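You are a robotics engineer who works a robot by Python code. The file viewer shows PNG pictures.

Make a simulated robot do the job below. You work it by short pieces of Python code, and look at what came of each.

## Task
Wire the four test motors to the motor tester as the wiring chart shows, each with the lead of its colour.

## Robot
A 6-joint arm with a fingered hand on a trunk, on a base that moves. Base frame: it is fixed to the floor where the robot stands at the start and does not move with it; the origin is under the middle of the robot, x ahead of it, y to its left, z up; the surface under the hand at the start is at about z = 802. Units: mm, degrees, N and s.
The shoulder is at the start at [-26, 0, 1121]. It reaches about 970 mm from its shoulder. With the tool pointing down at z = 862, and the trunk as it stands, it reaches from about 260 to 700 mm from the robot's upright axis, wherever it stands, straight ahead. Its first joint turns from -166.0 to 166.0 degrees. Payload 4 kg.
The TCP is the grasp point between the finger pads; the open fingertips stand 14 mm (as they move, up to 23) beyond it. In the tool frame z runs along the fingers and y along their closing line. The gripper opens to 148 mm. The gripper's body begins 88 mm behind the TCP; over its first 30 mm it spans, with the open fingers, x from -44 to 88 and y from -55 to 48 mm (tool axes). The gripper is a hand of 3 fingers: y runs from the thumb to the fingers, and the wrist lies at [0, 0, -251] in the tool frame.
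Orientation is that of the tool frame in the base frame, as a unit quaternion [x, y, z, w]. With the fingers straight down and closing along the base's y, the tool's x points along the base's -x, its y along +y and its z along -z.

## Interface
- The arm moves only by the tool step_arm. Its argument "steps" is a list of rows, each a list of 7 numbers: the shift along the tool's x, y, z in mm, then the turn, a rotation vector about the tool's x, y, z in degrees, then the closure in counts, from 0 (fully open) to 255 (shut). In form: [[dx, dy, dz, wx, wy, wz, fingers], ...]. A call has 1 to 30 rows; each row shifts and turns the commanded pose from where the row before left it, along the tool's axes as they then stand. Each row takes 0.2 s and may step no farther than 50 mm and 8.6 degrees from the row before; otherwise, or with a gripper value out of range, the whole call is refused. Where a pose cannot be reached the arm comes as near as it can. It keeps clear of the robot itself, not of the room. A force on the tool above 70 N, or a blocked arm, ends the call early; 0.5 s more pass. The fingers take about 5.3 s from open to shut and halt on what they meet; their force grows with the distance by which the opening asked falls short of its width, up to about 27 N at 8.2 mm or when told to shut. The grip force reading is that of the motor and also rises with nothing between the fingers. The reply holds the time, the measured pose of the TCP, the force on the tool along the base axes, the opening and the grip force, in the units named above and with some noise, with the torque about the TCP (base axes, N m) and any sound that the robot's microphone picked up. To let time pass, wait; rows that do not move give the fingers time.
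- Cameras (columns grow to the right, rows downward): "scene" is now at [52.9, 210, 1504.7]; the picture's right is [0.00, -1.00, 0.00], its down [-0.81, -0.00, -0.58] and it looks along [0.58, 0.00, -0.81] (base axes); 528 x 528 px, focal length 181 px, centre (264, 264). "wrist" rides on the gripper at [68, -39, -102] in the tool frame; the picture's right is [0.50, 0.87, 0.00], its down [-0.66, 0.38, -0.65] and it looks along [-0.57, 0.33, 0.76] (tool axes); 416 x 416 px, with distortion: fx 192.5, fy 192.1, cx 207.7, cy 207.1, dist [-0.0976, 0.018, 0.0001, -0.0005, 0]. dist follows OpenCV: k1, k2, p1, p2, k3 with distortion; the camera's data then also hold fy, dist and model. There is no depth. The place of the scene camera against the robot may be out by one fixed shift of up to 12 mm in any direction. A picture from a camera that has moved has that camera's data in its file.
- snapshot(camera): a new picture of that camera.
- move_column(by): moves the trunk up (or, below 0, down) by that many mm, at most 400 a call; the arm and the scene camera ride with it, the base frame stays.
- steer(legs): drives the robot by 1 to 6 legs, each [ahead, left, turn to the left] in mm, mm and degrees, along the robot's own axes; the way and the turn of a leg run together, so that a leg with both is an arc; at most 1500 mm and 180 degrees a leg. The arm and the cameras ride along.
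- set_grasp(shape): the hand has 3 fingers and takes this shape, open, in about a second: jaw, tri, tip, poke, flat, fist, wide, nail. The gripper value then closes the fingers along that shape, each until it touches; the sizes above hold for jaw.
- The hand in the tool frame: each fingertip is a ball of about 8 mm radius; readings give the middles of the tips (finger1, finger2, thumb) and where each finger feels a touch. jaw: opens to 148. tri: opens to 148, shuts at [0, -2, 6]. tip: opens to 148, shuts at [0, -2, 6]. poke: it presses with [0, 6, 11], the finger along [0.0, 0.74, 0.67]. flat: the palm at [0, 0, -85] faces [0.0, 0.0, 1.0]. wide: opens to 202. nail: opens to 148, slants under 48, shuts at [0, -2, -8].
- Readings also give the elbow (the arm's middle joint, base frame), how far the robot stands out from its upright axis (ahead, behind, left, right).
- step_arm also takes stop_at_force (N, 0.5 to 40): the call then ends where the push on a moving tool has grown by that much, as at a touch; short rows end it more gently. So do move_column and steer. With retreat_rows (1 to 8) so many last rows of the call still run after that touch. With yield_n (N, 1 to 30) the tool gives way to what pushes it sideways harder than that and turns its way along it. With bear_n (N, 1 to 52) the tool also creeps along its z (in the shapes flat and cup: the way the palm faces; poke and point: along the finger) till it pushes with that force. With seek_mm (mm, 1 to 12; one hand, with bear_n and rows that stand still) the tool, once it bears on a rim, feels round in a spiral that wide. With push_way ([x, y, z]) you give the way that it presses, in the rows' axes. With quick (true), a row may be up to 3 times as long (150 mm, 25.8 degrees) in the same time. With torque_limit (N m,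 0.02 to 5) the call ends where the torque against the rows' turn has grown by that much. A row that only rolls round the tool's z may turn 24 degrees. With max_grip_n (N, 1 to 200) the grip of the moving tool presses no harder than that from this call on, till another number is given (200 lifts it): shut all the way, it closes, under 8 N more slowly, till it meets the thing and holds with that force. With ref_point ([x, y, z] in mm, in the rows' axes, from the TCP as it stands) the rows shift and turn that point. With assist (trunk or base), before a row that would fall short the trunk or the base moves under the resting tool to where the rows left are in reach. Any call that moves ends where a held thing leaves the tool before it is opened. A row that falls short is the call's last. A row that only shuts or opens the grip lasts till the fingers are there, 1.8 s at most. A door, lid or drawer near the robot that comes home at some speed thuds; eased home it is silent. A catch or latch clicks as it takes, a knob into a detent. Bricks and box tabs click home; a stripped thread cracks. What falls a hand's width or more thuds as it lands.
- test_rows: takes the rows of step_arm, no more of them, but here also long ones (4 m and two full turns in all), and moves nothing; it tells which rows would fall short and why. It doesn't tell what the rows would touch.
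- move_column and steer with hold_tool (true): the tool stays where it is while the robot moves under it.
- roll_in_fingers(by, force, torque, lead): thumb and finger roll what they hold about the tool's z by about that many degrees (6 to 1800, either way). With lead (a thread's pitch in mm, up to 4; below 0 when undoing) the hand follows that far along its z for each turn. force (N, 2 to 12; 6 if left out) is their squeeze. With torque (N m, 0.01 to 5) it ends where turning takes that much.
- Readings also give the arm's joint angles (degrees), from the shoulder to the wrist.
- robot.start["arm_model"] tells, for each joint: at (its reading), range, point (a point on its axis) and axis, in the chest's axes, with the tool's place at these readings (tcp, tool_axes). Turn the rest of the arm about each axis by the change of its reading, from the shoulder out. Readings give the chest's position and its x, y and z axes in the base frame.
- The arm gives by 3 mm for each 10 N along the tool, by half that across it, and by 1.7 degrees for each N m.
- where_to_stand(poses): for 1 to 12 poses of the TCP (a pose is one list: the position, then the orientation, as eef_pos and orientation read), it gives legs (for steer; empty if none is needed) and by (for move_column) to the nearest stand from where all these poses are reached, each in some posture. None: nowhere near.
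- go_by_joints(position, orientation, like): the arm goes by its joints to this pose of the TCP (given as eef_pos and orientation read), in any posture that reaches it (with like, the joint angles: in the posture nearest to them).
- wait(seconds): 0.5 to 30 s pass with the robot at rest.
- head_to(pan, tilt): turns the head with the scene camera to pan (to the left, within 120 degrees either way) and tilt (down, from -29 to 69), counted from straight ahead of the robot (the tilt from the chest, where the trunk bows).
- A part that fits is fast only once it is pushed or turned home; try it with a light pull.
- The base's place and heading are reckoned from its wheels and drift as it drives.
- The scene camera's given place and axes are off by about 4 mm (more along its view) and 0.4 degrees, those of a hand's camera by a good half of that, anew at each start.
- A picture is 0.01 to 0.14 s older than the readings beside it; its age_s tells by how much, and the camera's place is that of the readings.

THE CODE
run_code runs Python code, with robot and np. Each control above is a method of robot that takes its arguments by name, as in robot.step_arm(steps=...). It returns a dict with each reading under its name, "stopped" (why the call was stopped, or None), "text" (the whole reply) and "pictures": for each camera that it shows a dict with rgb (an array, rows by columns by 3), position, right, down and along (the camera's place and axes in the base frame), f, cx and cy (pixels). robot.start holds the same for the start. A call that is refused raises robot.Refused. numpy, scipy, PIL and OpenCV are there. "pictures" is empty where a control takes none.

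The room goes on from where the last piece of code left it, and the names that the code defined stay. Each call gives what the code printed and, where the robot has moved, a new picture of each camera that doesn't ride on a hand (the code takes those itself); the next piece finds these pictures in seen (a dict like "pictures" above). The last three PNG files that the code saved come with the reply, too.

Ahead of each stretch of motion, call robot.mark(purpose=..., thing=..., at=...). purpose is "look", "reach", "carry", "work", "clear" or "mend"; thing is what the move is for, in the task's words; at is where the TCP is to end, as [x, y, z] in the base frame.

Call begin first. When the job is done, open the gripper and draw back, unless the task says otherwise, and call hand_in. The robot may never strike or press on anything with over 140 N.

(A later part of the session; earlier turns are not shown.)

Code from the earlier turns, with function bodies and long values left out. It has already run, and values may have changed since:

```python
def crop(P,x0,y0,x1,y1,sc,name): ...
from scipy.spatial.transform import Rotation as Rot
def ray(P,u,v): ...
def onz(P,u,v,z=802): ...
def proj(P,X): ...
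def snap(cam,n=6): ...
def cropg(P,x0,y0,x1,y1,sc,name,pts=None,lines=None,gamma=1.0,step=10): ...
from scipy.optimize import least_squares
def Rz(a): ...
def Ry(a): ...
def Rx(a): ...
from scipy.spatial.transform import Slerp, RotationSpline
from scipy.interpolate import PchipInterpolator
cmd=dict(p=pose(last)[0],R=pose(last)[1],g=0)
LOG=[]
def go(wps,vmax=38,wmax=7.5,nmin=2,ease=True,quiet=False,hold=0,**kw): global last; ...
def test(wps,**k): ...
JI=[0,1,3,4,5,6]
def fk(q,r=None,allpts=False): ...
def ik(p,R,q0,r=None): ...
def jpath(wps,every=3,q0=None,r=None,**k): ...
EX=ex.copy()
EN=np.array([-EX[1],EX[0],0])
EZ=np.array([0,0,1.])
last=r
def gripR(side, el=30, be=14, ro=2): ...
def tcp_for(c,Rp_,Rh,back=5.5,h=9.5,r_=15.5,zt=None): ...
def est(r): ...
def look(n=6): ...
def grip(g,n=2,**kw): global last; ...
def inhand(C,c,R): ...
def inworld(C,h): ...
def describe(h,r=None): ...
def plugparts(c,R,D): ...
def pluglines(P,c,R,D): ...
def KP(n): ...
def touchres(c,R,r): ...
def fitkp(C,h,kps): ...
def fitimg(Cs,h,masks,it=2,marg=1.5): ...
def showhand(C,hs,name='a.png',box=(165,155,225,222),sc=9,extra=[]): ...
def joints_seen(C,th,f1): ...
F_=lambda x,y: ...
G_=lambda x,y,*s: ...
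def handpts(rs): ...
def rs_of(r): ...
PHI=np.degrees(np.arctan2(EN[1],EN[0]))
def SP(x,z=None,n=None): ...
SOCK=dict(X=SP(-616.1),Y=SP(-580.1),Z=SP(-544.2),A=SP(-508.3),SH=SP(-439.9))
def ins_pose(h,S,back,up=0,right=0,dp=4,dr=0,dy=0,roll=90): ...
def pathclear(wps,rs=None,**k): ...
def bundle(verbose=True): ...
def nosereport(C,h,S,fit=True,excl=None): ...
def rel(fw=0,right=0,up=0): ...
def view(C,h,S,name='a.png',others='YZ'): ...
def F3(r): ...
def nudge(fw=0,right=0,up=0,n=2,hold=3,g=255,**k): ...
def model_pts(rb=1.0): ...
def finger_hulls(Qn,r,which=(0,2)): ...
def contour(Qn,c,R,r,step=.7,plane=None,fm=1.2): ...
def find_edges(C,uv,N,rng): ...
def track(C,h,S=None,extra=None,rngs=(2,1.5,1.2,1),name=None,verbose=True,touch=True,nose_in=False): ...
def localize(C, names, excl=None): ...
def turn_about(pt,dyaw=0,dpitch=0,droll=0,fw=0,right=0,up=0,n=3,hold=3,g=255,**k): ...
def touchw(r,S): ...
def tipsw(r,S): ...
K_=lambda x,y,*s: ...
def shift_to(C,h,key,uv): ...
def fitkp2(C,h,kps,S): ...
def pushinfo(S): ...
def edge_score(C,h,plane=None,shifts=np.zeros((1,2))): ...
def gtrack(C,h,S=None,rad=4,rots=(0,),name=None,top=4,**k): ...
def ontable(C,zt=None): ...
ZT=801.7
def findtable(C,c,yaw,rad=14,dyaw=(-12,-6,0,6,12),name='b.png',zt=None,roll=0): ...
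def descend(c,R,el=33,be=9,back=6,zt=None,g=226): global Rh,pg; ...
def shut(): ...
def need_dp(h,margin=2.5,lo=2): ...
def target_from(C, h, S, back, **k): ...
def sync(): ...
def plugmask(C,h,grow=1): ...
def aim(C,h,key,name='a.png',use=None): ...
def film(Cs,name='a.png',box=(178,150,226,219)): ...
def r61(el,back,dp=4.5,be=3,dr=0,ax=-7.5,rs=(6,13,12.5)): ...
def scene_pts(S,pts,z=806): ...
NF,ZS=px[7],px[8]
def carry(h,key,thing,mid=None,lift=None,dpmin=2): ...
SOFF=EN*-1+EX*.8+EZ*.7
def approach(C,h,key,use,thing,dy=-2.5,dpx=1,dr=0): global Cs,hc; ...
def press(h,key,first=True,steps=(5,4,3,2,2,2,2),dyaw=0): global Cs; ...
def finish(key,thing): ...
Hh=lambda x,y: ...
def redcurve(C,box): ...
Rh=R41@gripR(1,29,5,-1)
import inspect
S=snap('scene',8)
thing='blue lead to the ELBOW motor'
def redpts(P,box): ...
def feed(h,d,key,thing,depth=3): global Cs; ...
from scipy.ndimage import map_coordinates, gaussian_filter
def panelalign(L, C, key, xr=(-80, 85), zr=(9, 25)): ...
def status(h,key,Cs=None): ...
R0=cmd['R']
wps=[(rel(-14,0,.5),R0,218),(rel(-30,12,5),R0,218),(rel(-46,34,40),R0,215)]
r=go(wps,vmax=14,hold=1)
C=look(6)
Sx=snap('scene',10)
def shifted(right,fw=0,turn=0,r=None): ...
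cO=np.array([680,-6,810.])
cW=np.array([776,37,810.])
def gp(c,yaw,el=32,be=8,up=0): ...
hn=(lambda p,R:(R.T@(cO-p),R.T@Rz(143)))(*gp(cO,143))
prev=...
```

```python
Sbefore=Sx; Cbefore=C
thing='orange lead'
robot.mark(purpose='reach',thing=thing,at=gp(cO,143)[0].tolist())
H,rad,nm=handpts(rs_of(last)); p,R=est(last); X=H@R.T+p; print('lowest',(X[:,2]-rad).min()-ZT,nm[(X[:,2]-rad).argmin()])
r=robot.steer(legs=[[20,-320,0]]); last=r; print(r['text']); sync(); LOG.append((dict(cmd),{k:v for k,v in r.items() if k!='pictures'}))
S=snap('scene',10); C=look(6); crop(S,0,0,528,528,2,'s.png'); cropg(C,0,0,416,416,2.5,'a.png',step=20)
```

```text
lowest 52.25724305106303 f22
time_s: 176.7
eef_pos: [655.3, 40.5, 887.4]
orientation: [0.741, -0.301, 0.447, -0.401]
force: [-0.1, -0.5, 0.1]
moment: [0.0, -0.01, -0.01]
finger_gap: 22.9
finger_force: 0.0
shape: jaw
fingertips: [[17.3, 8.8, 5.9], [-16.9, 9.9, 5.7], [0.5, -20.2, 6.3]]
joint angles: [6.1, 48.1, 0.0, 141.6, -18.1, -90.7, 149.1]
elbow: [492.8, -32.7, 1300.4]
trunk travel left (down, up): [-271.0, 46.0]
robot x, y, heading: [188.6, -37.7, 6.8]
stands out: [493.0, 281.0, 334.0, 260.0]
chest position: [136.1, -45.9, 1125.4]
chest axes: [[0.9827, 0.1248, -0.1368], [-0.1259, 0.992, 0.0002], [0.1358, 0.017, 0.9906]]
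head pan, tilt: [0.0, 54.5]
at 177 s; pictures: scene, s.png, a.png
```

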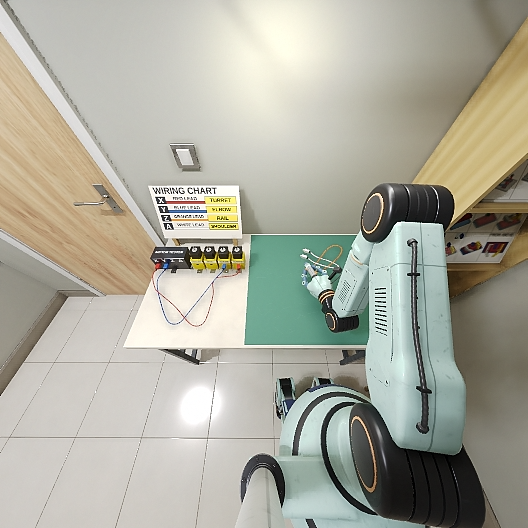

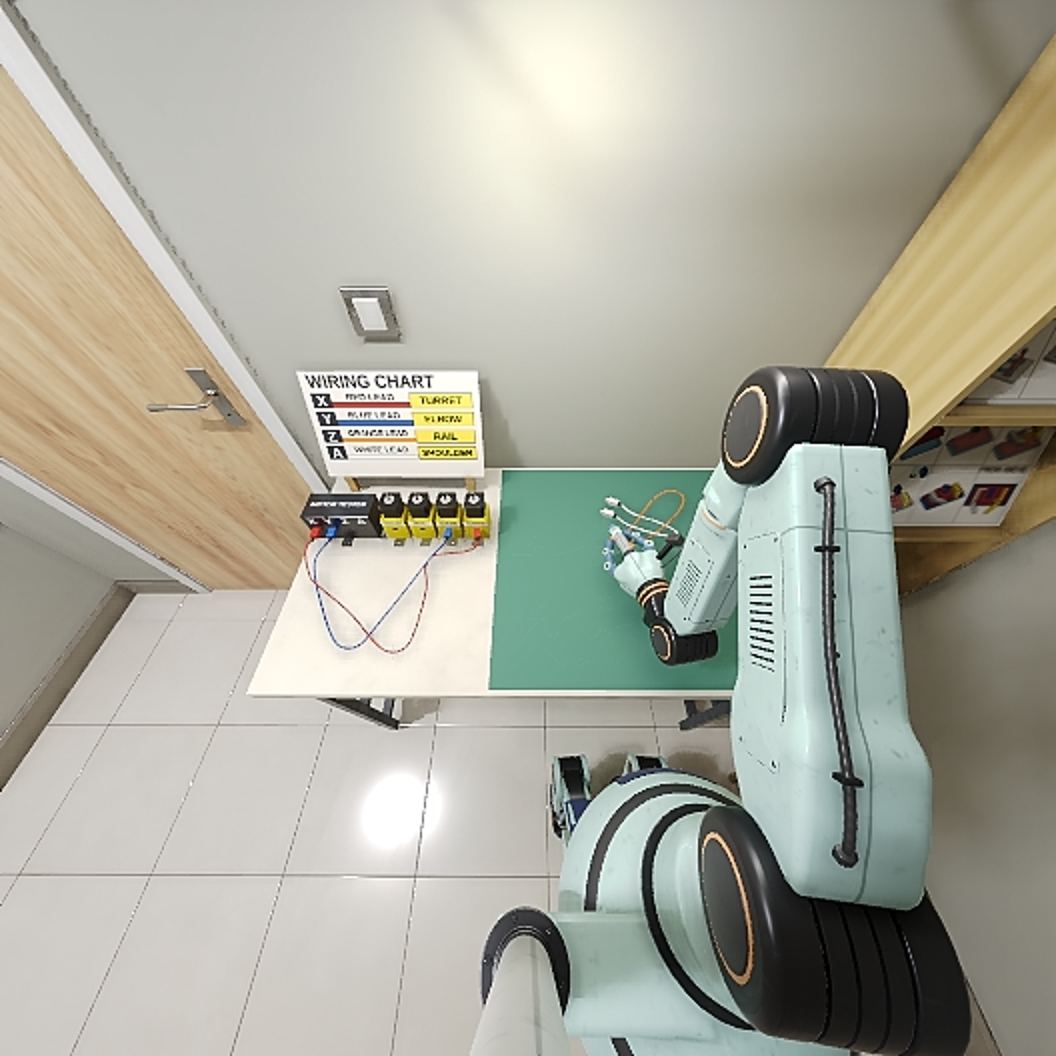

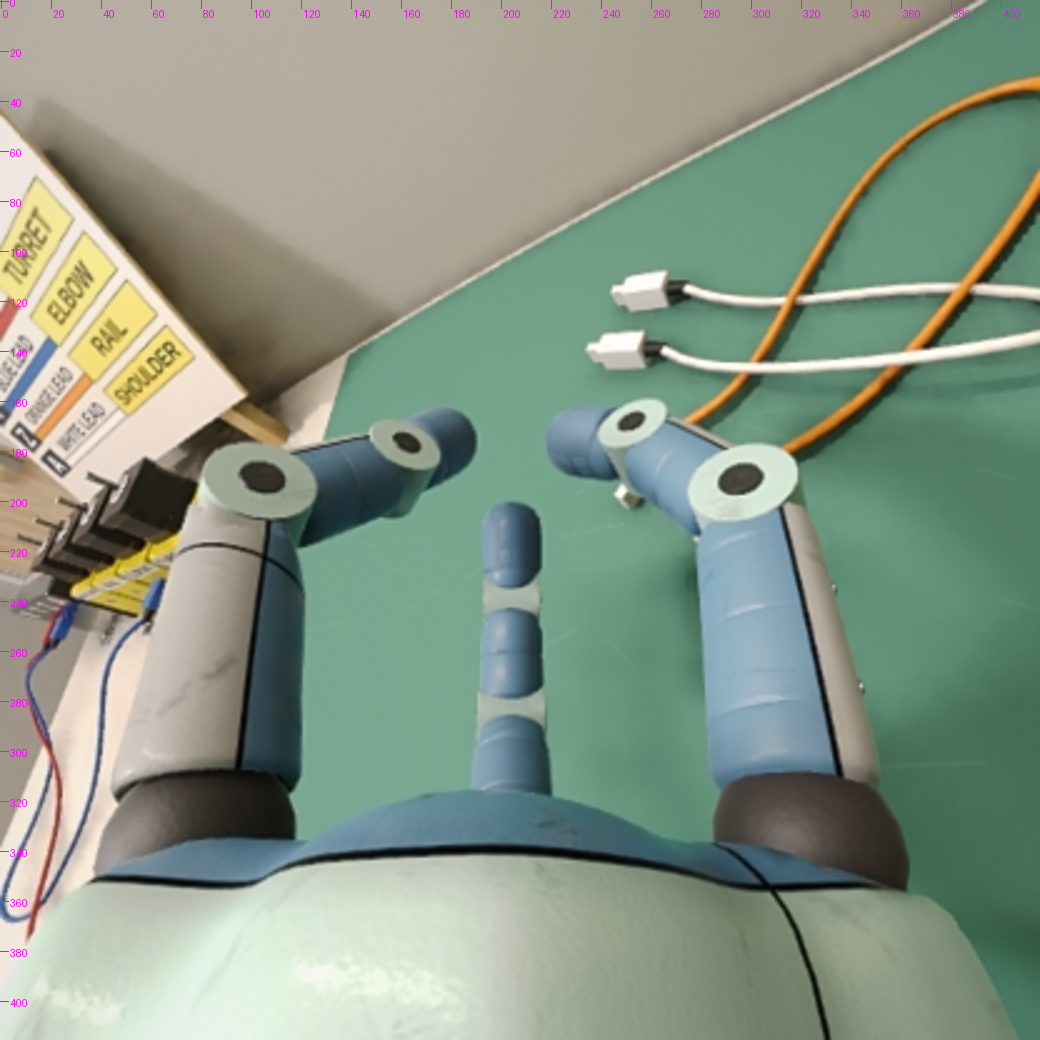

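```python
def drift(Sa,Sb):
    G=[]
    for n in np.arange(360,640,2.):
        for x in np.arange(-680,-330,2.): G.append(EN*n+EX*x+EZ*803)
    for n in list(np.arange(360,400,2.))+list(np.arange(700,950,2.)):
        for x in np.arange(-215,-150,2.): G.append(EN*n+EX*x+EZ*802)
    G=np.array(G); G=G[(G@EN>367)&(G@EX>-672)]
    c0=SOCK['A']*[1,1,0]; q=np.zeros(3)
    sm=lambda I,u:np.stack([map_coordinates(I[...,k],[u[:,1],u[:,0]],order=1) for k in range(3)],1)
    for sg in (3,1.5,.8):
        A=gaussian_filter(Sa['rgbf'],(sg,sg,0)); B=gaussian_filter(Sb['rgbf'],(sg,sg,0)); A=A-gaussian_filter(A,(6,6,0)); B=B-gaussian_filter(B,(6,6,0))
        a=sm(A,proj(Sa,G))
        f=lambda q:((sm(B,proj(Sb,(G-c0)@Rz(q[2]-50).T+c0+[q[0]-50,q[1]-50,0]))-a)/10).ravel()
        q=least_squares(f,q+50,diff_step=.002,loss='soft_l1').x-50; print(q.round(2))
    return q
qd=drift(Sbefore,S)
print(Sbefore['position'],Sbefore['right'],S['position'],S['right'])
cw,Rw=findtable(C,onz(C,249,140,809),72,name='b.png')
print('orange nose',onz(C,250,198,809),onz(C,277,215,809))
pg,Rg=gp(cO,143,33,8,up=28)
sl=Slerp([0,1],Rot.from_matrix([cmd['R'],Rg])); p0=cmd['p']
wps=[(p0*.5+pg*.5+[0,0,28],sl(.55).as_matrix(),215),(pg+[0,0,18],sl(.95).as_matrix(),215),(pg,Rg,215)]
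pathclear(wps); jpath(wps,every=2); test(wps)
```

```text
[-1.69  0.26 -0.85]
[-2.36  2.35 -0.16]
[-2.72  3.14  0.1 ]
[ 160.2  482.1 1504.7] [ 0.12 -0.99  0.  ] [ 217.   175.  1504.7] [ 0.13 -0.99 -0.  ]
scores [0.64 0.63 0.63 0.63 0.63] plug [779.02  46.54 808.95] yaw 73.4
orange nose [693.85  42.42 809.  ] [670.99  14.51 809.  ]
table [52. 50. 48. 45. 42. 39. 37. 36. 32. 30. 30. 32. 37. 41. 44. 46. 48. 50. 51. 49. 46. 42. 31. 24.]
boxes [250. 251. 251. 252. 254. 256. 258. 261. 264. 267. 270. 274. 278. 281. 284. 288. 291. 293. 296. 298. 299. 300. 300. 300.]
0 [655.  41. 889.] [  6.  48. 142. -18. -91. 149.] 0.0
2 [657.  39. 891.] [ 12.  51. 139. -30. -95. 142.] 0.0
4 [659.  35. 893.] [ 19.  55. 132. -48. -96. 132.] 0.0
6 [661.  31. 894.] [ 24.  58. 123. -65. -96. 126.] 0.0
8 [664.  27. 895.] [ 27.  60. 113. -79. -96. 122.] 0.0
10 [667.  22. 895.] [ 28.  63. 101. -91. -97. 120.] 0.0
12 [670.  17. 895.] [  28.   65.   90. -101.  -99.  118.] 0.0
14 [673.  11. 895.] [  26.   67.   78. -111. -102.  116.] 0.0
16 [678.   3. 890.] [  25.   69.   67. -120. -105.  112.] 0.0
18 [682.  -4. 883.] [  23.   71.   55. -129. -108.  107.] 0.0
20 [685. -10. 872.] [  20.   73.   47. -138. -109.  100.] 0.0
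22 [686. -10. 854.] [  17.   72.   45. -147. -106.   91.] 0.0
23 [686. -10. 846.] [  17.   72.   45. -149. -105.   89.] 0.0
23 every row is in reach
fingertips at the last pose, as now bent (base frame): [[674.0, 1.0, 858.0], [698.0, 2.0, 834.0], [673.0, -22.0, 834.0]]
at 177 s; pictures: scene, b.png
```

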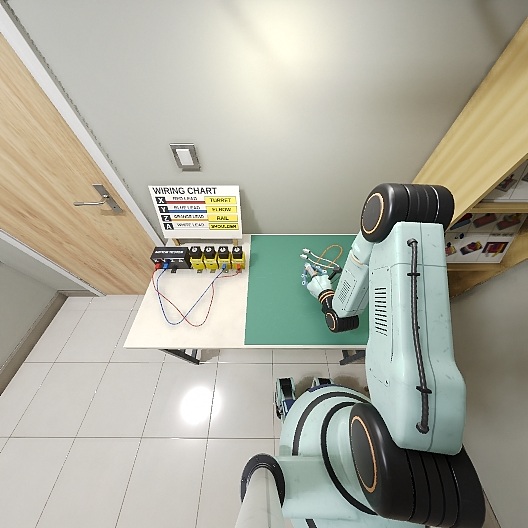

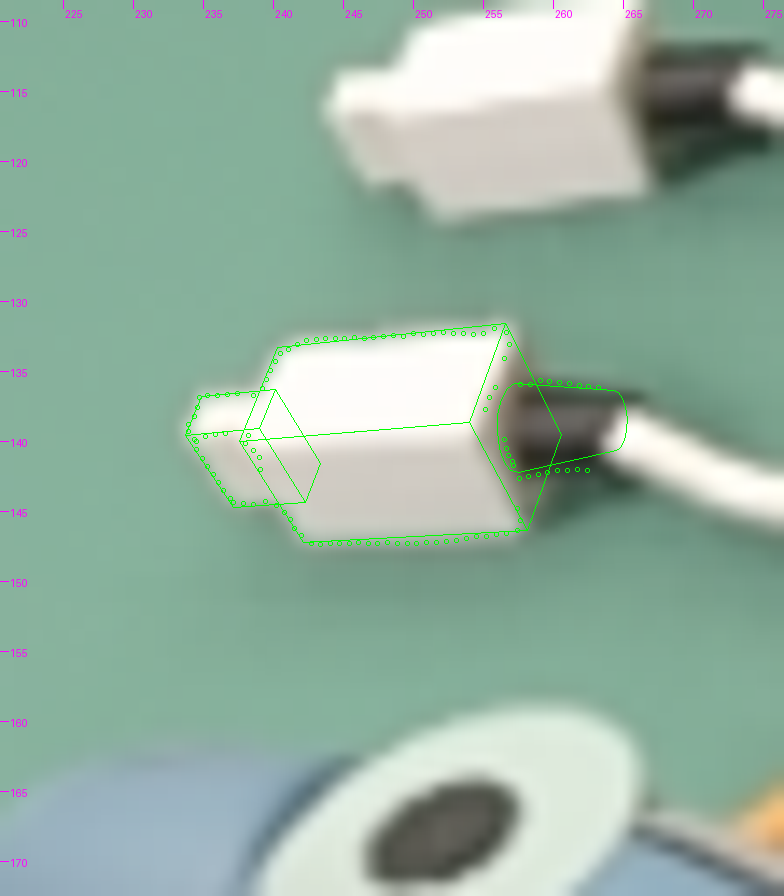

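```python
cO=np.array([683,3,809.]); Cw0=C; cw0=cw
pg,Rg=gp(cO,143,33,8,up=24)
wps=[(p0*.5+pg*.5+[0,0,38],sl(.55).as_matrix(),215),(pg+[0,0,18],sl(.95).as_matrix(),215),(pg,Rg,215)]
robot.mark(purpose='reach',thing=thing,at=gp(cO,143,33)[0].tolist())
r=go(wps,hold=1); print(r['joint angles'],r['chest position'])
C=look(6); S=snap('scene',6); cropg(C,0,0,416,416,2.5,'a.png',step=20)
c,R=findtable(C,cO,143); Co1=C
```

```text
{'stopped': None, 'time_s': 181.7, 'eef_pos': [688.4, -0.5, 843.4], 'force': [0.2, -0.1, -0.8], 'moment': [-0.02, 0.0, -0.01], 'finger_gap': 22.9, 'finger_force': 0.0, 'fingertips': [[17.3, 8.8, 5.9], [-17.5, 9.0, 6.3], [0.5, -20.2, 6.3]]}
err [-0.38  0.95  1.3 ] [-0.04  0.43 -0.13]
[15.8, 73.1, 0.0, 44.1, -147.9, -105.1, 90.3] [135.9, -45.8, 1125.4]
scores [0.55 0.53 0.53 0.53 0.4 ] plug [682.6    0.55 808.9 ] yaw 142.7
at 182 s; pictures: scene, a.png, b.png
```

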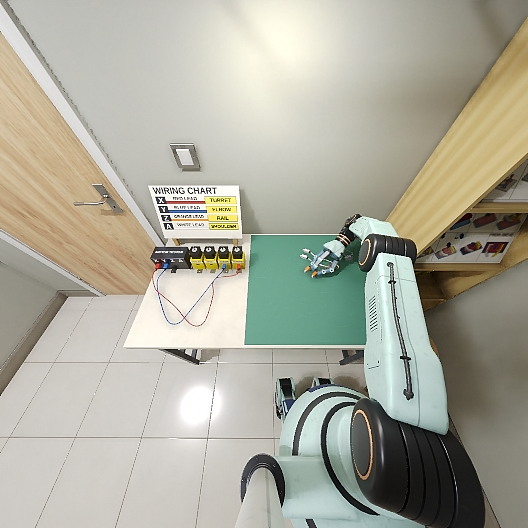

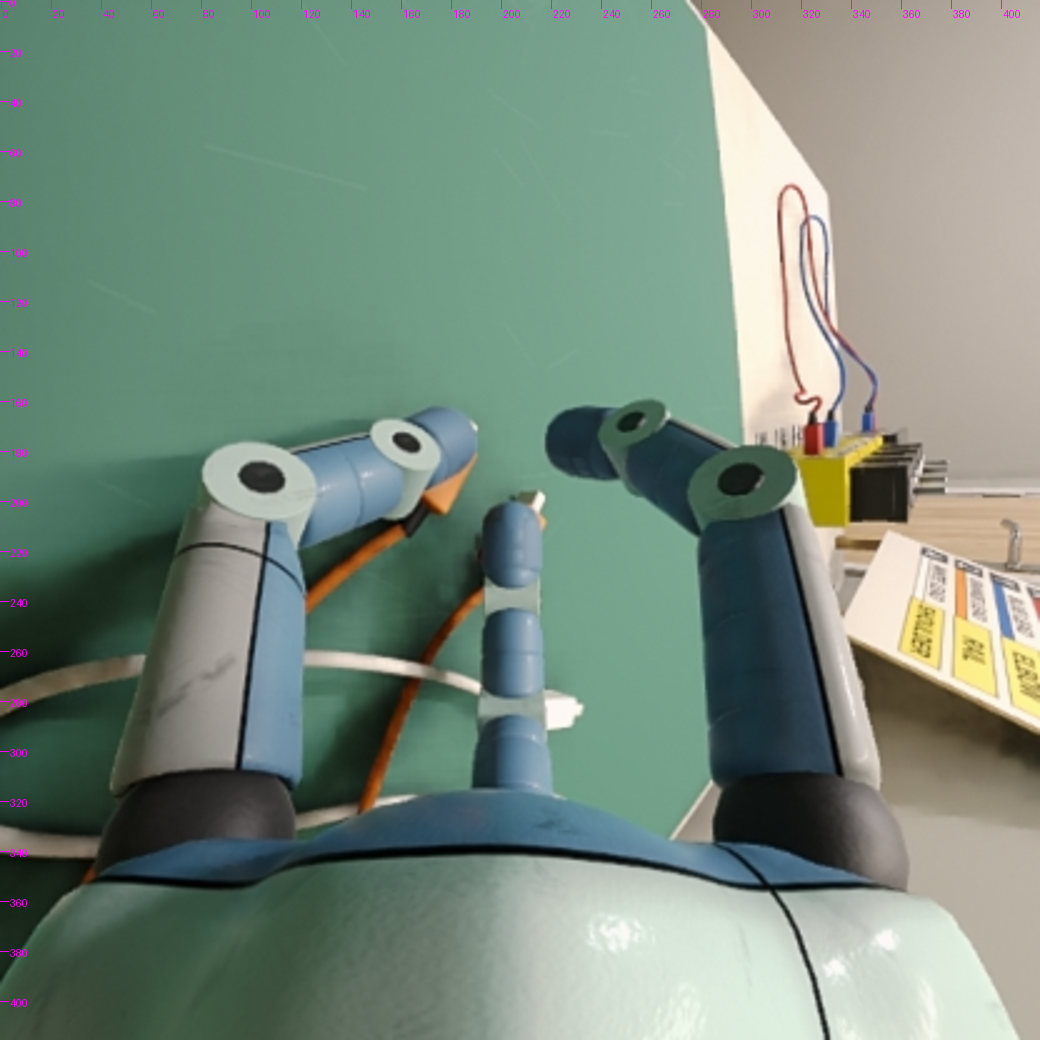

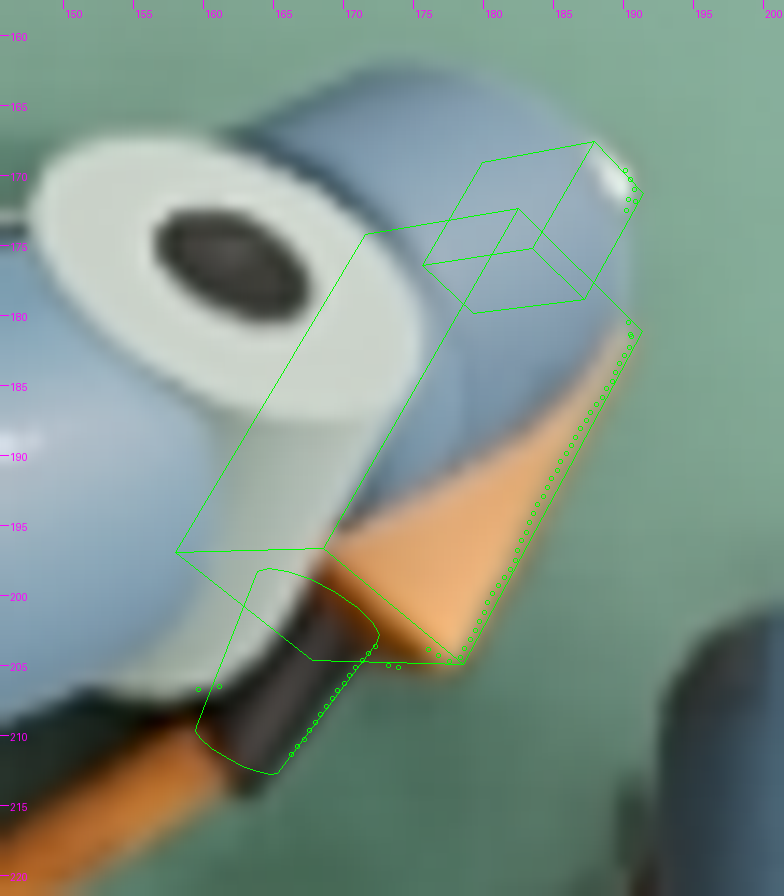

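```python
def curve3(P1,pts1,P2,pts2):
    pts2=np.array(pts2,float); t=np.r_[0,np.cumsum(np.linalg.norm(np.diff(pts2,axis=0),axis=1))]; B=PchipInterpolator(t,pts2)(np.arange(0,t[-1],1.)); o=[]
    D2=np.array([ray(P2,*b) for b in B])
    for a in pts1:
        d1=ray(P1,*a); best=None
        for d2 in D2:
            tt=np.linalg.lstsq(np.c_[d1,-d2],P2['position']-P1['position'],rcond=None)[0]; X1=P1['position']+tt[0]*d1; X2=P2['position']+tt[1]*d2; e=np.linalg.norm(X1-X2)
            if best is None or e<best[0]: best=(e,(X1+X2)/2)
        o.append(np.r_[best[1],best[0]])
    return np.array(o)
Wc=curve3(Cw0,[(280,145),(300,146.5),(330,146),(360,143),(390,139),(414,134.5)],Co1,[(0,279),(30,269),(55,265),(125,263),(160,267),(190,274)]); print(Wc.round(1))
pg,Rg=gp(c,142.7,33,8); H,rad,nm=handpts([17.6]*3); X=H@Rg.T+pg
for n_ in ['th1','f21']: print(n_,X[nm==n_][[0,6]].round(0))
r=go([(pg+[0,0,13],Rg,215)],vmax=5,hold=1)
C=look(6); c,R=findtable(C,c,143,rad=6); Co2=C
```

```text
[[754.3   8.4 810.7   0.1]
 [743.1 -12.2 812.9   0. ]
 [730.6 -38.5 817.7   0.2]
 [723.3 -61.  821.2   0.1]
 [718.2 -80.5 824.2   0.2]
 [716.9 -94.7 825.1   0.1]]
th1 [[685. -36. 815.]
 [693. -68. 821.]]
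f21 [[722.   3. 810.]
 [751.  -9. 820.]]
{'stopped': None, 'time_s': 182.7, 'eef_pos': [687.6, -3.1, 830.7], 'force': [0.2, -0.3, 0.4], 'moment': [0.02, 0.03, -0.01], 'finger_gap': 22.9, 'finger_force': 0.1, 'fingertips': [[17.3, 8.8, 5.9], [-17.5, 9.0, 6.3], [0.5, -20.2, 6.3]]}
err [-0.75  0.83 -0.4 ] [-0.1   0.19  0.12]
scores [0.43 0.43 0.43 0.42 0.31] plug [682.05   0.57 808.89] yaw 144.4
at 183 s; pictures: scene, b.png
```

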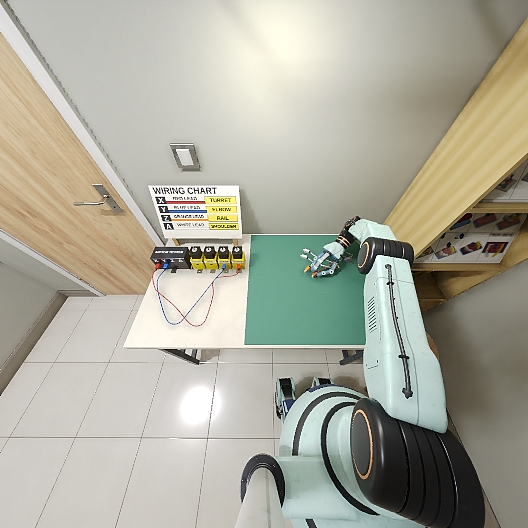

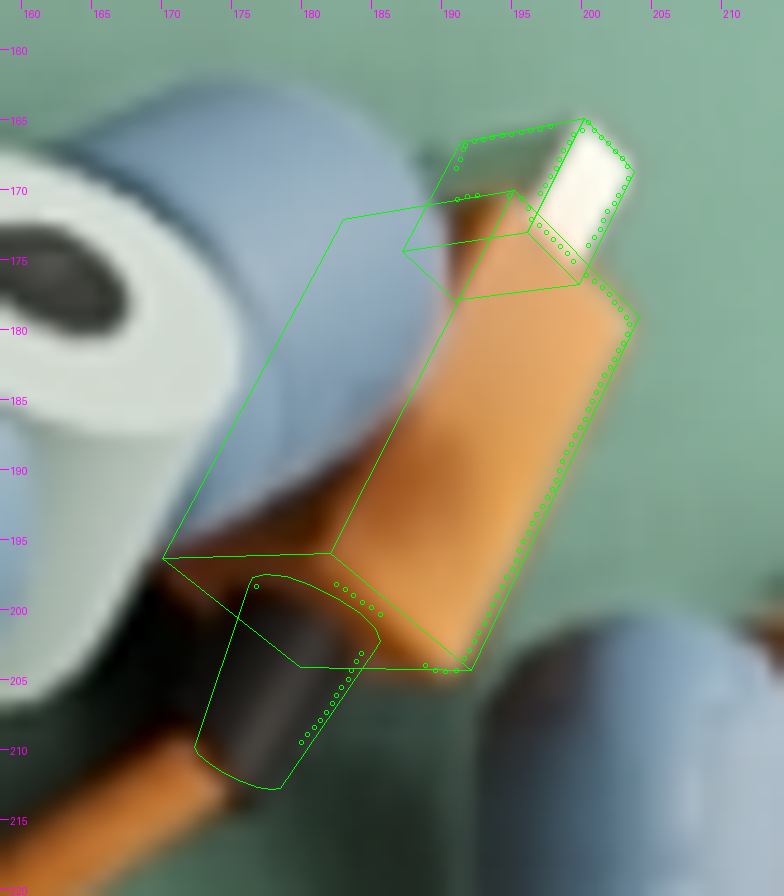

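```python
def descend(c,R,el=33,be=9,back=6,zt=None,g=226,ro=-1):
    global Rh,pg
    Rh=R@gripR(1,el,be,ro); pg=tcp_for(c,R,Rh,back=back,h=6.3,r_=15,zt=zt)
    wps=[(pg+[0,0,14],Rh,cmd['g']),(pg+[0,0,7],Rh,cmd['g']),(pg+[0,0,4],Rh,g)]; wps=[w for w in wps if w[0][2]<cmd['p'][2]-2]
    go(wps,vmax=4.5,quiet=True)
    r=go([(pg+[0,0,-4],Rh,g)],vmax=1,ease=False,stop_at_force=3,quiet=True)
    print('down',r['stopped'] is not None,est(r)[0]-pg,r.get('touch'),r['force'],r['moment'])
    C=look(4); c2,R2=findtable(C,c,np.degrees(np.arctan2(R[1,0],R[0,0])),rad=4,dyaw=(-8,-4,0,4),zt=zt); h=inhand(C,c2,R2); describe(h); return C,h
C,h=descend(c,Rz(143.7),el=35,be=8,back=5.5); cropg(C,0,0,416,416,2.5,'a.png',step=20); Co3=C
```

```text
down True [-0.95 -0.11  2.88] [None, [-9.0, 2.1, 4.8], [-4.2, -11.8, 9.9]] [0.2, -0.2, 1.8] [0.04, 0.03, 0.0]
scores [0.36 0.36 0.34 0.26 0.21] plug [682.95   1.08 809.03] yaw 143.8
tips in plug frame [array([ 5.34, -0.23, 19.23]), array([ -7.31, -11.04,   4.13]), array([-3.93, 15.08,  3.61])]
touch in plug frame [None, array([-6.67, -4.51,  3.64]), array([-2.04,  9.48, -1.36])]
el 35.1 beta 7.6 pinch line [0.14 0.99 0.02]
at 185 s; pictures: scene, b.png, a.png
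```

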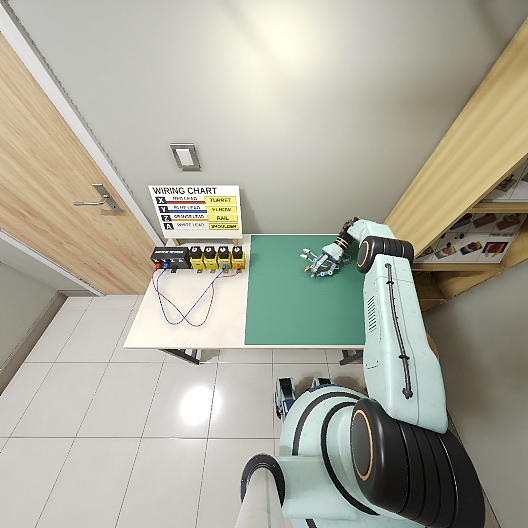

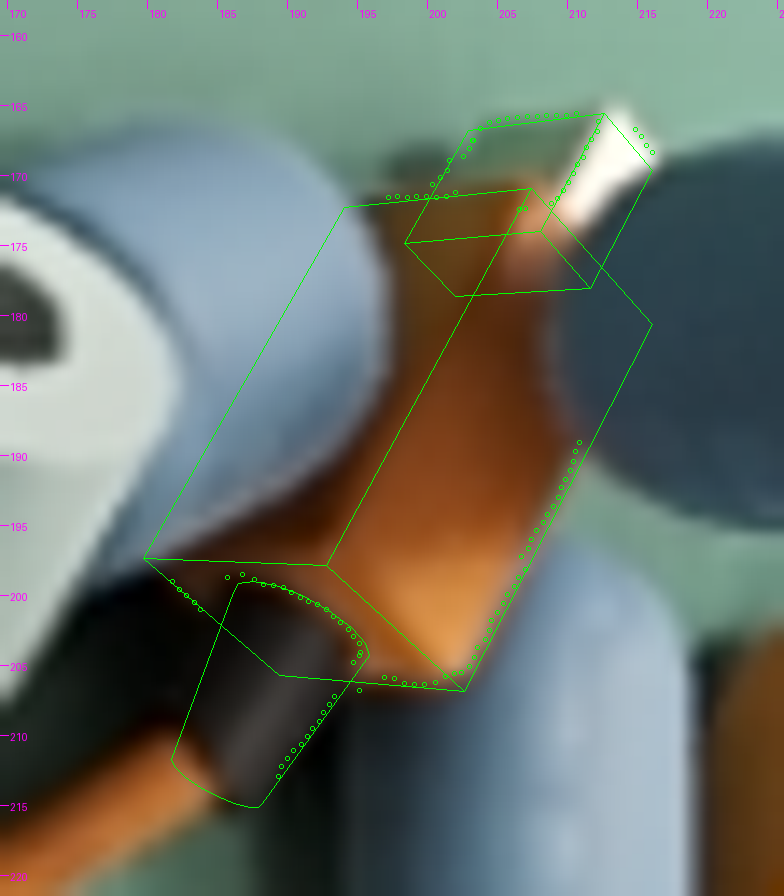

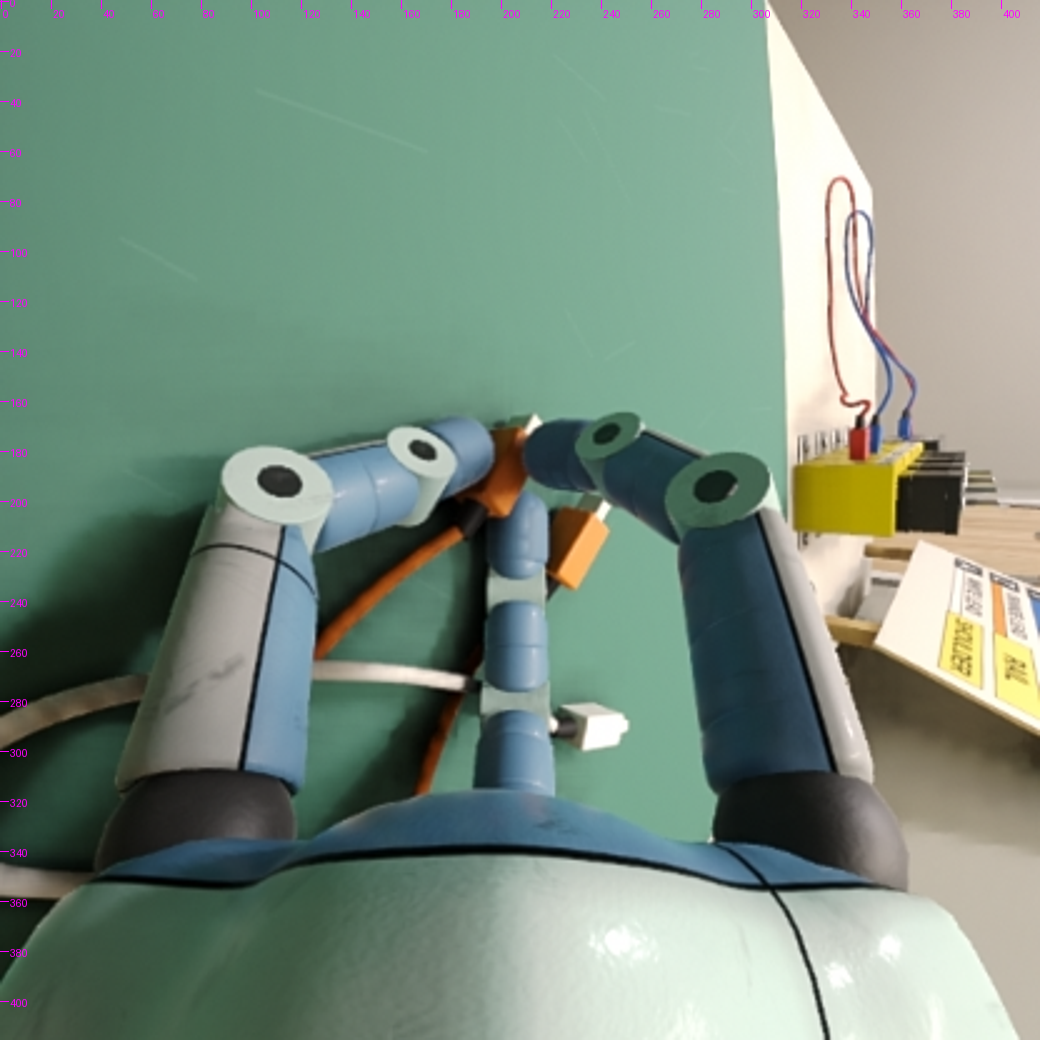

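```python
for zt in (ZT,ZT+2,ZT+4):
    a,_=findtable(Cw0,cw0,73,rad=6,dyaw=(0,),zt=zt,name=None); b,_=findtable(Co3,cw0,73,rad=8,dyaw=(0,),zt=zt,name='a.png'); print(zt,a-b)
for zt in (ZT+2,ZT+3):
    c2,R2=findtable(Co3,c,144,rad=6,dyaw=(-4,0,4),zt=zt); describe(inhand(Co3,c2,R2))
print(last['fingertips'])
```

```text
scores [0.63 0.33] plug [779.01  46.52 808.95] yaw 73.4
scores [0.45 0.36] plug [777.52  46.64 809.  ] yaw 74.4
801.7 [ 1.49 -0.12 -0.04]
scores [0.66 0.33] plug [776.51  45.28 810.97] yaw 73.2
scores [0.52 0.39] plug [775.9   44.04 811.02] yaw 73.7
803.7 [ 0.61  1.23 -0.05]
scores [0.66 0.37] plug [774.29  44.32 812.95] yaw 72.9
scores [0.56 0.44] plug [774.24  41.42 813.  ] yaw 73.1
805.7 [ 0.05  2.9  -0.05]
scores [0.4  0.4  0.4  0.4  0.18] plug [682.77  -0.72 811.04] yaw 143.0
tips in plug frame [array([ 6.29, -1.69, 17.22]), array([ -6.22, -12.68,   2.12]), array([-3.2 , 13.49,  1.6 ])]
touch in plug frame [None, array([-5.66, -6.14,  1.62]), array([-1.23,  7.92, -3.37])]
el 35.1 beta 6.8 pinch line [0.13 0.99 0.02]
scores [0.43 0.43 0.43 0.43 0.18] plug [682.76  -1.61 811.99] yaw 142.5
tips in plug frame [array([ 6.83, -2.36, 16.27]), array([ -5.58, -13.45,   1.17]), array([-2.78, 12.74,  0.65])]
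touch in plug frame [None, array([-5.08, -6.91,  0.67]), array([-0.76,  7.19, -4.32])]
el 35.1 beta 6.4 pinch line [0.12 0.99 0.02]
[[10.7, 6.3, 5.1], [-11.7, 8.1, 4.7], [0.6, -15.2, 4.9]]
at 185 s; pictures: a.png, b.png
```

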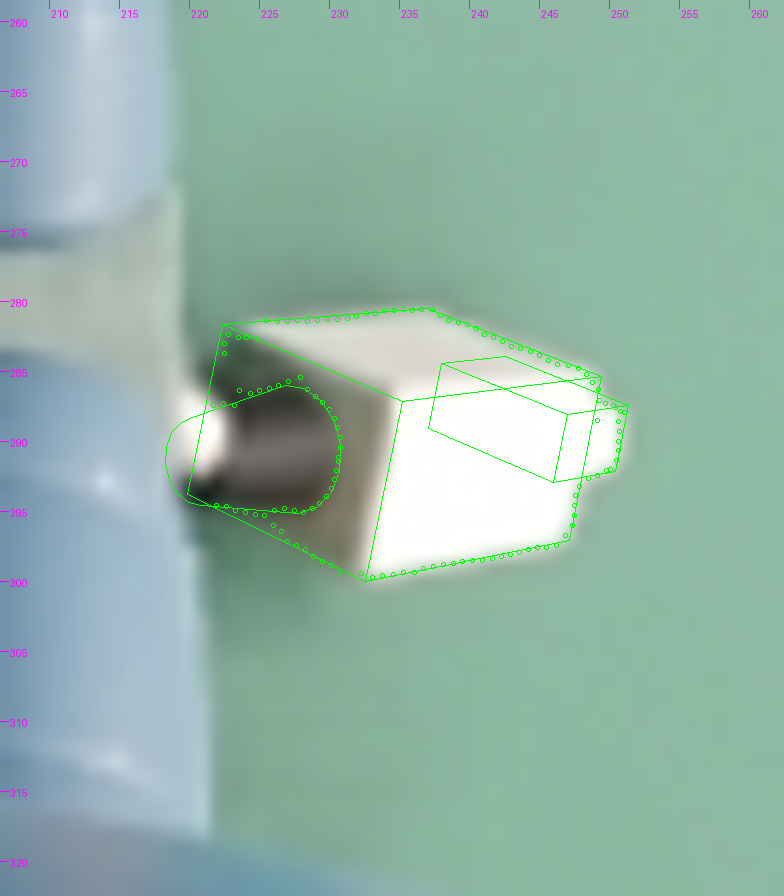

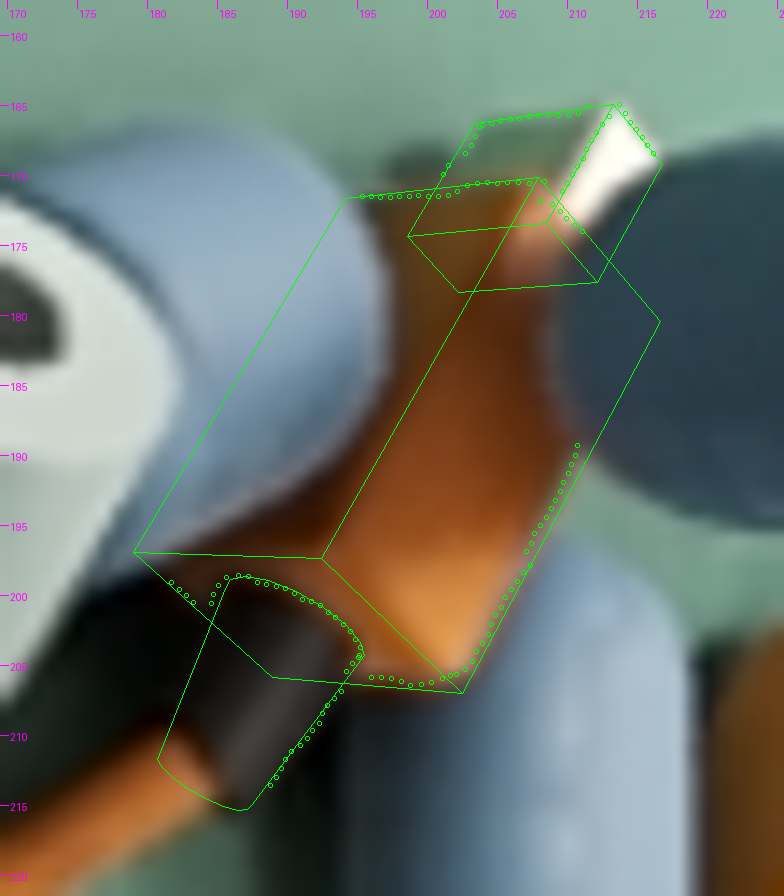

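```python
ZM=ZT+2.5
c2,R2=findtable(Co3,c,143,rad=6,dyaw=(-4,0,4),zt=ZM); h=inhand(Co3,c2,R2)
shut(); C=look(4); h=gtrack(C,h,rad=4,rots=(-4,0,4),name='b.png'); describe(h)
tt=[h[1].T@(np.array(t)-h[0]) for t in last['touch'] if t is not None]
if len(tt)==3 and abs(tt[1][2])<4.5:
    thing='orange lead to tester socket Z'
    robot.mark(purpose='carry',thing=thing,at=ins_pose(h,SOCK['Z'],3,dp=5)[0].tolist())
    p0=cmd['p']; R0=cmd['R']; u=Rz(140)[:,0]
    r=go([(p0+[0,0,10]+u*3,R0,255),(p0+[0,0,22]+u*25,R0,255)],vmax=8,ease=False,quiet=True)
    r=go([(p0+[0,0,30]+u*80,Rz(-3)@R0,255),(np.array([545,130,858.]),Rz(-12)@R0,255)],vmax=20,hold=1)
    C=look(4); h=gtrack(C,h,rad=3,rots=(-4,0,4),name='b.png'); describe(h); print(need_dp(h))
S=snap('scene',8); crop(S,215,228,365,352,7,'c.png'); cropg(C,0,0,416,416,2.5,'a.png',step=20)
```

```text
scores [0.43 0.42 0.42 0.42 0.19] plug [682.76  -1.18 811.53] yaw 142.7
{'stopped': None, 'time_s': 186.4, 'eef_pos': [686.7, -3.0, 819.3], 'force': [-0.3, -1.1, 3.8], 'moment': [0.02, 0.05, 0.02], 'finger_gap': 11.3, 'finger_force': 9.6, 'fingertips': [[6.5, 4.2, 4.2], [-10.3, 8.9, 5.6], [0.2, -11.4, 5.4]]}
{'mean force': [0.0, -0.84, 3.15], 'touch': [[3.2, 5.5, 12.6], [-8.2, 3.5, 4.7], [-2.1, -7.3, 5.8]]}
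scores [0.34 0.34 0.34 0.32] edges 105 med 0.21 sd [0.35 0.21 0.58 1.28 0.75 0.5 ]
tips in plug frame [array([ 2.19, -1.37, 13.35]), array([ -5.61, -11.92,   1.76]), array([-2.8 , 10.74,  2.72])]
touch in plug frame [array([ 7.26, -4.47,  6.43]), array([-5.94, -6.07,  2.  ]), array([-3.18,  6.07,  2.19])]
el 35.9 beta 5.9 pinch line [0.16 0.98 0.07]
{'stopped': None, 'time_s': 190.0, 'eef_pos': [544.7, 129.9, 857.0], 'force': [0.2, 0.0, 0.1], 'moment': [0.01, 0.0, -0.03], 'finger_gap': 11.0, 'finger_force': 6.4, 'fingertips': [[5.6, 3.6, 3.3], [-9.9, 7.9, 5.8], [0.5, -13.2, 5.2]]}
{'touch': [[1.2, 3.4, 8.8], [-7.4, 3.2, 4.4], [-1.6, -7.0, 6.7]]}
err [-0.3 -0.1 -1. ] [0.04 0.02 0.16]
scores [0.62 0.62 0.62 0.62] edges 131 med 0.20 sd [0.34 0.18 0.54 1.23 0.61 0.39]
tips in plug frame [array([ 0.76, -1.78, 12.97]), array([ -4.16, -12.06,   1.34]), array([-2.94, 11.44,  1.86])]
touch in plug frame [array([ 3.2 , -3.68,  6.63]), array([-4.88, -6.68,  2.26]), array([-1.7 ,  4.84,  1.75])]
el 31.6 beta 3.9 pinch line [0.11 0.99 0.06]
3.0
at 190 s; pictures: scene, b.png, c.png, a.png
```

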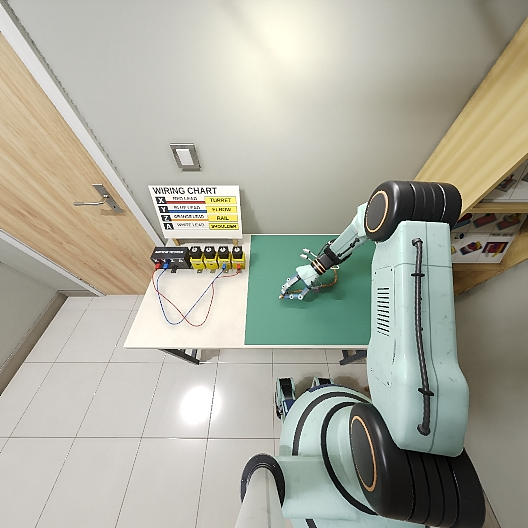

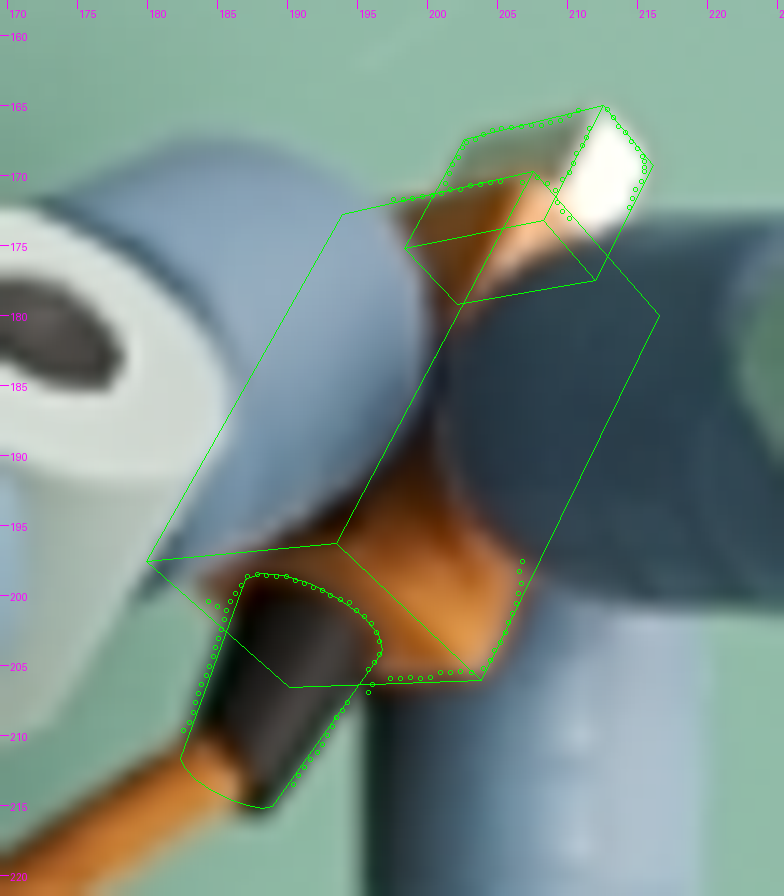

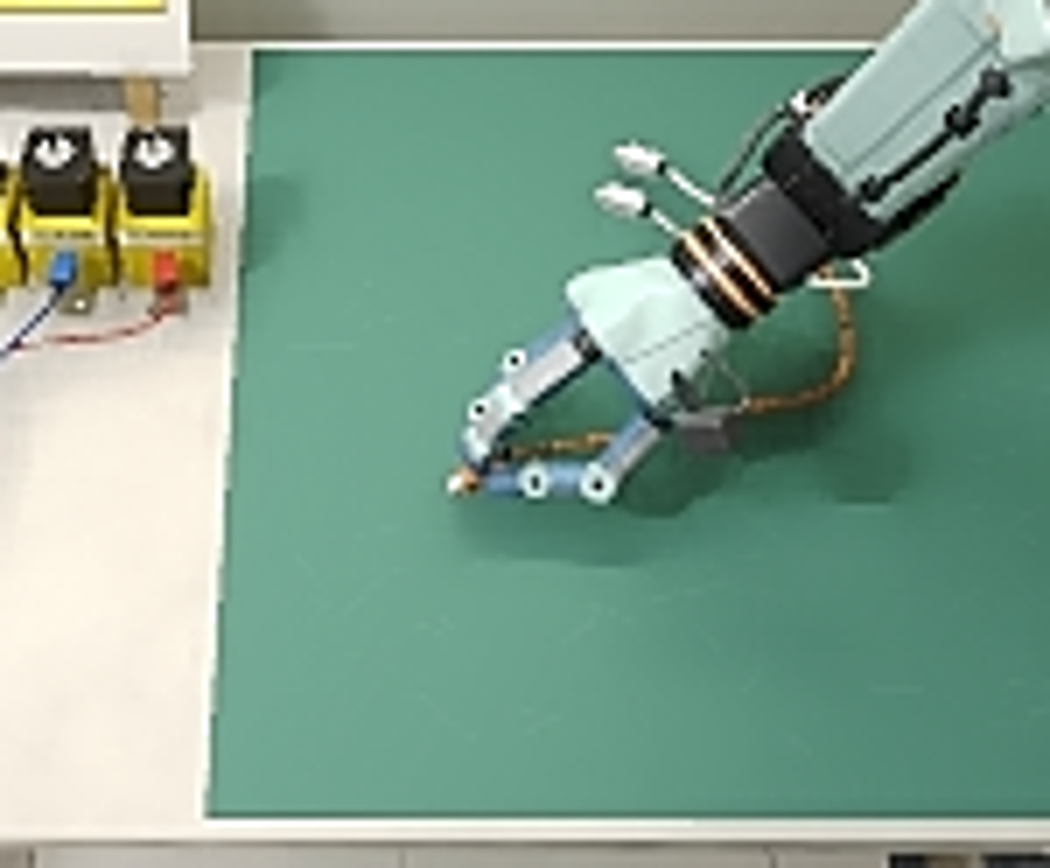

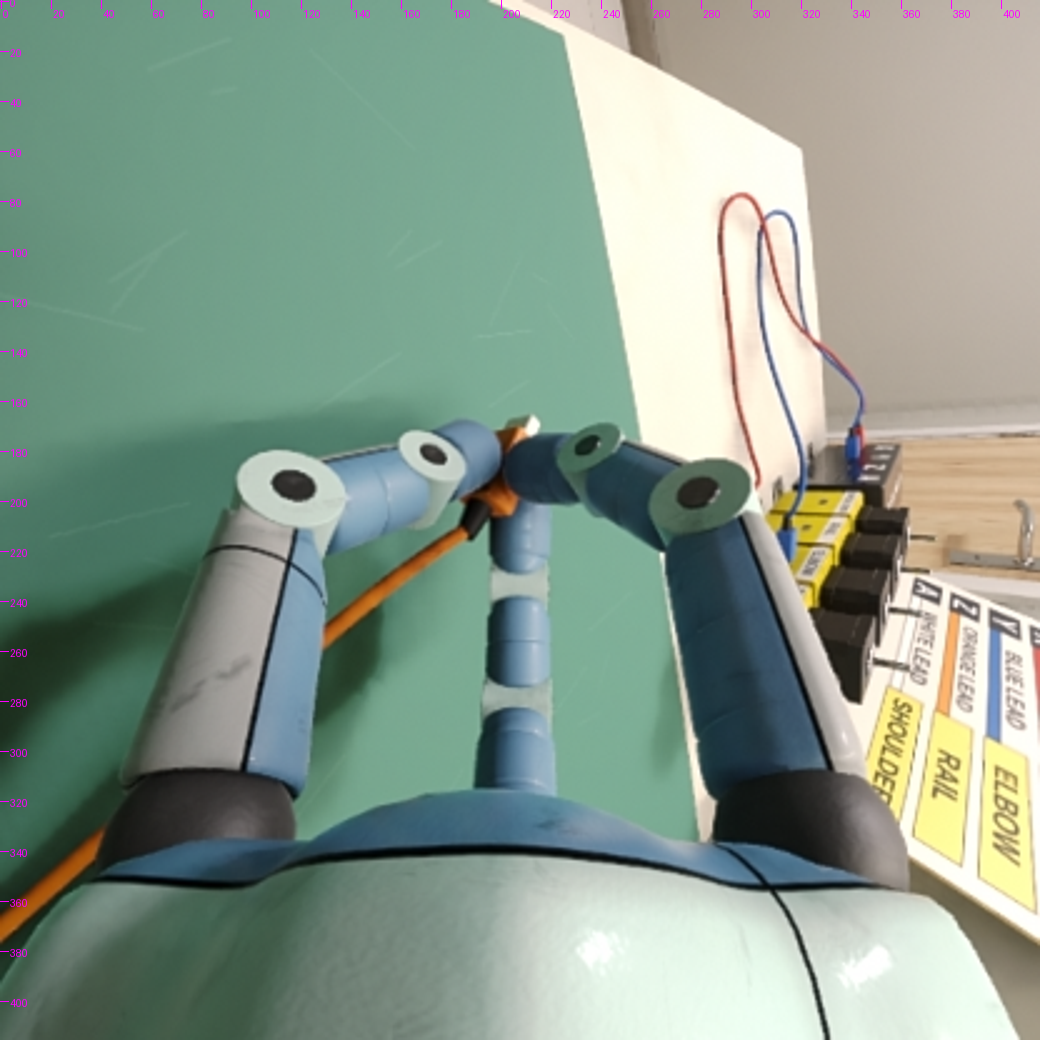

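```python
for k in SOCK: SOCK[k]=SOCK[k]+np.array([-2.7,3.1,0])
NF=NF+np.array([-2.7,3.1,0])@EN
pa,Ra=ins_pose(h,SOCK['Z'],24,16,dp=5.5,dy=-4); R0=cmd['R']
def Rmix(yaw,roll,dp=0): return Rz(yaw)@Ry(dp)@Rx(roll)@h[1].T
print(Rot.from_matrix(R0@h[1]).as_euler('ZYX',degrees=True),pa)
wps=[(np.array([480,220,864.]),Rmix(115,8,-2),255),(np.array([450,370,872.]),Rmix(85,25),255),(np.array([462,520,880.]),Rmix(50,50,3),255),(np.array([520,590,884.]),Rmix(20,75,6),255),(pa-EN*12+[0,0,14],Ra,255),(pa,Ra,255)]
pathclear(wps,vmax=26,wmax=6); jpath(wps,vmax=26,wmax=6); test(wps,vmax=26,wmax=6)
```

```text
[129.73   3.79  -2.37] [586.27 615.87 860.2 ]
table [38. 39. 40. 41. 42. 42. 42. 43. 43. 44. 45. 45. 45. 46. 46. 47. 47. 48. 48. 47. 47. 47. 47. 48. 48. 46. 43. 39. 33. 23.]
boxes [197. 195. 191. 188. 184. 179. 176. 172. 170. 170. 172. 174. 175. 176. 175. 171. 167. 163. 158. 151. 142. 131. 121. 110.  97.  84.  69.  53.  39.
  32.]
0 [545. 130. 858.] [   7.   47.  103. -133.  -70.   81.] 0.0
3 [504. 177. 861.] [   3.   45.  113. -122.  -65.   82.] 0.0
6 [471. 249. 866.] [  -5.   43.  121. -104.  -61.   86.] 0.0
9 [453. 332. 870.] [-18.  42. 127. -78. -58.  91.] 0.0
12 [451. 407. 874.] [-30.  43. 127. -55. -57. 100.] 0.0
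15 [456. 477. 878.] [-40.  45. 122. -34. -56. 111.] 0.0
18 [465. 529. 881.] [-48.  48. 117. -15. -55. 120.] 0.0
21 [489. 565. 883.] [-53.  53. 110.   2. -58. 128.] 0.0
24 [523. 592. 884.] [-57.  57. 100.  18. -58. 135.] 0.0
27 [566. 612. 877.] [-59.  66.  85.  33. -63. 138.] 0.0
29 [586. 616. 860.] [-57.  70.  79.  34. -63. 139.] 0.0
29 every row is in reach
fingertips at the last pose, as now bent (base frame): [[592.0, 613.0, 859.0], [585.0, 624.0, 848.0], [588.0, 624.0, 871.0]]
at 190 s; pictures: scene
```

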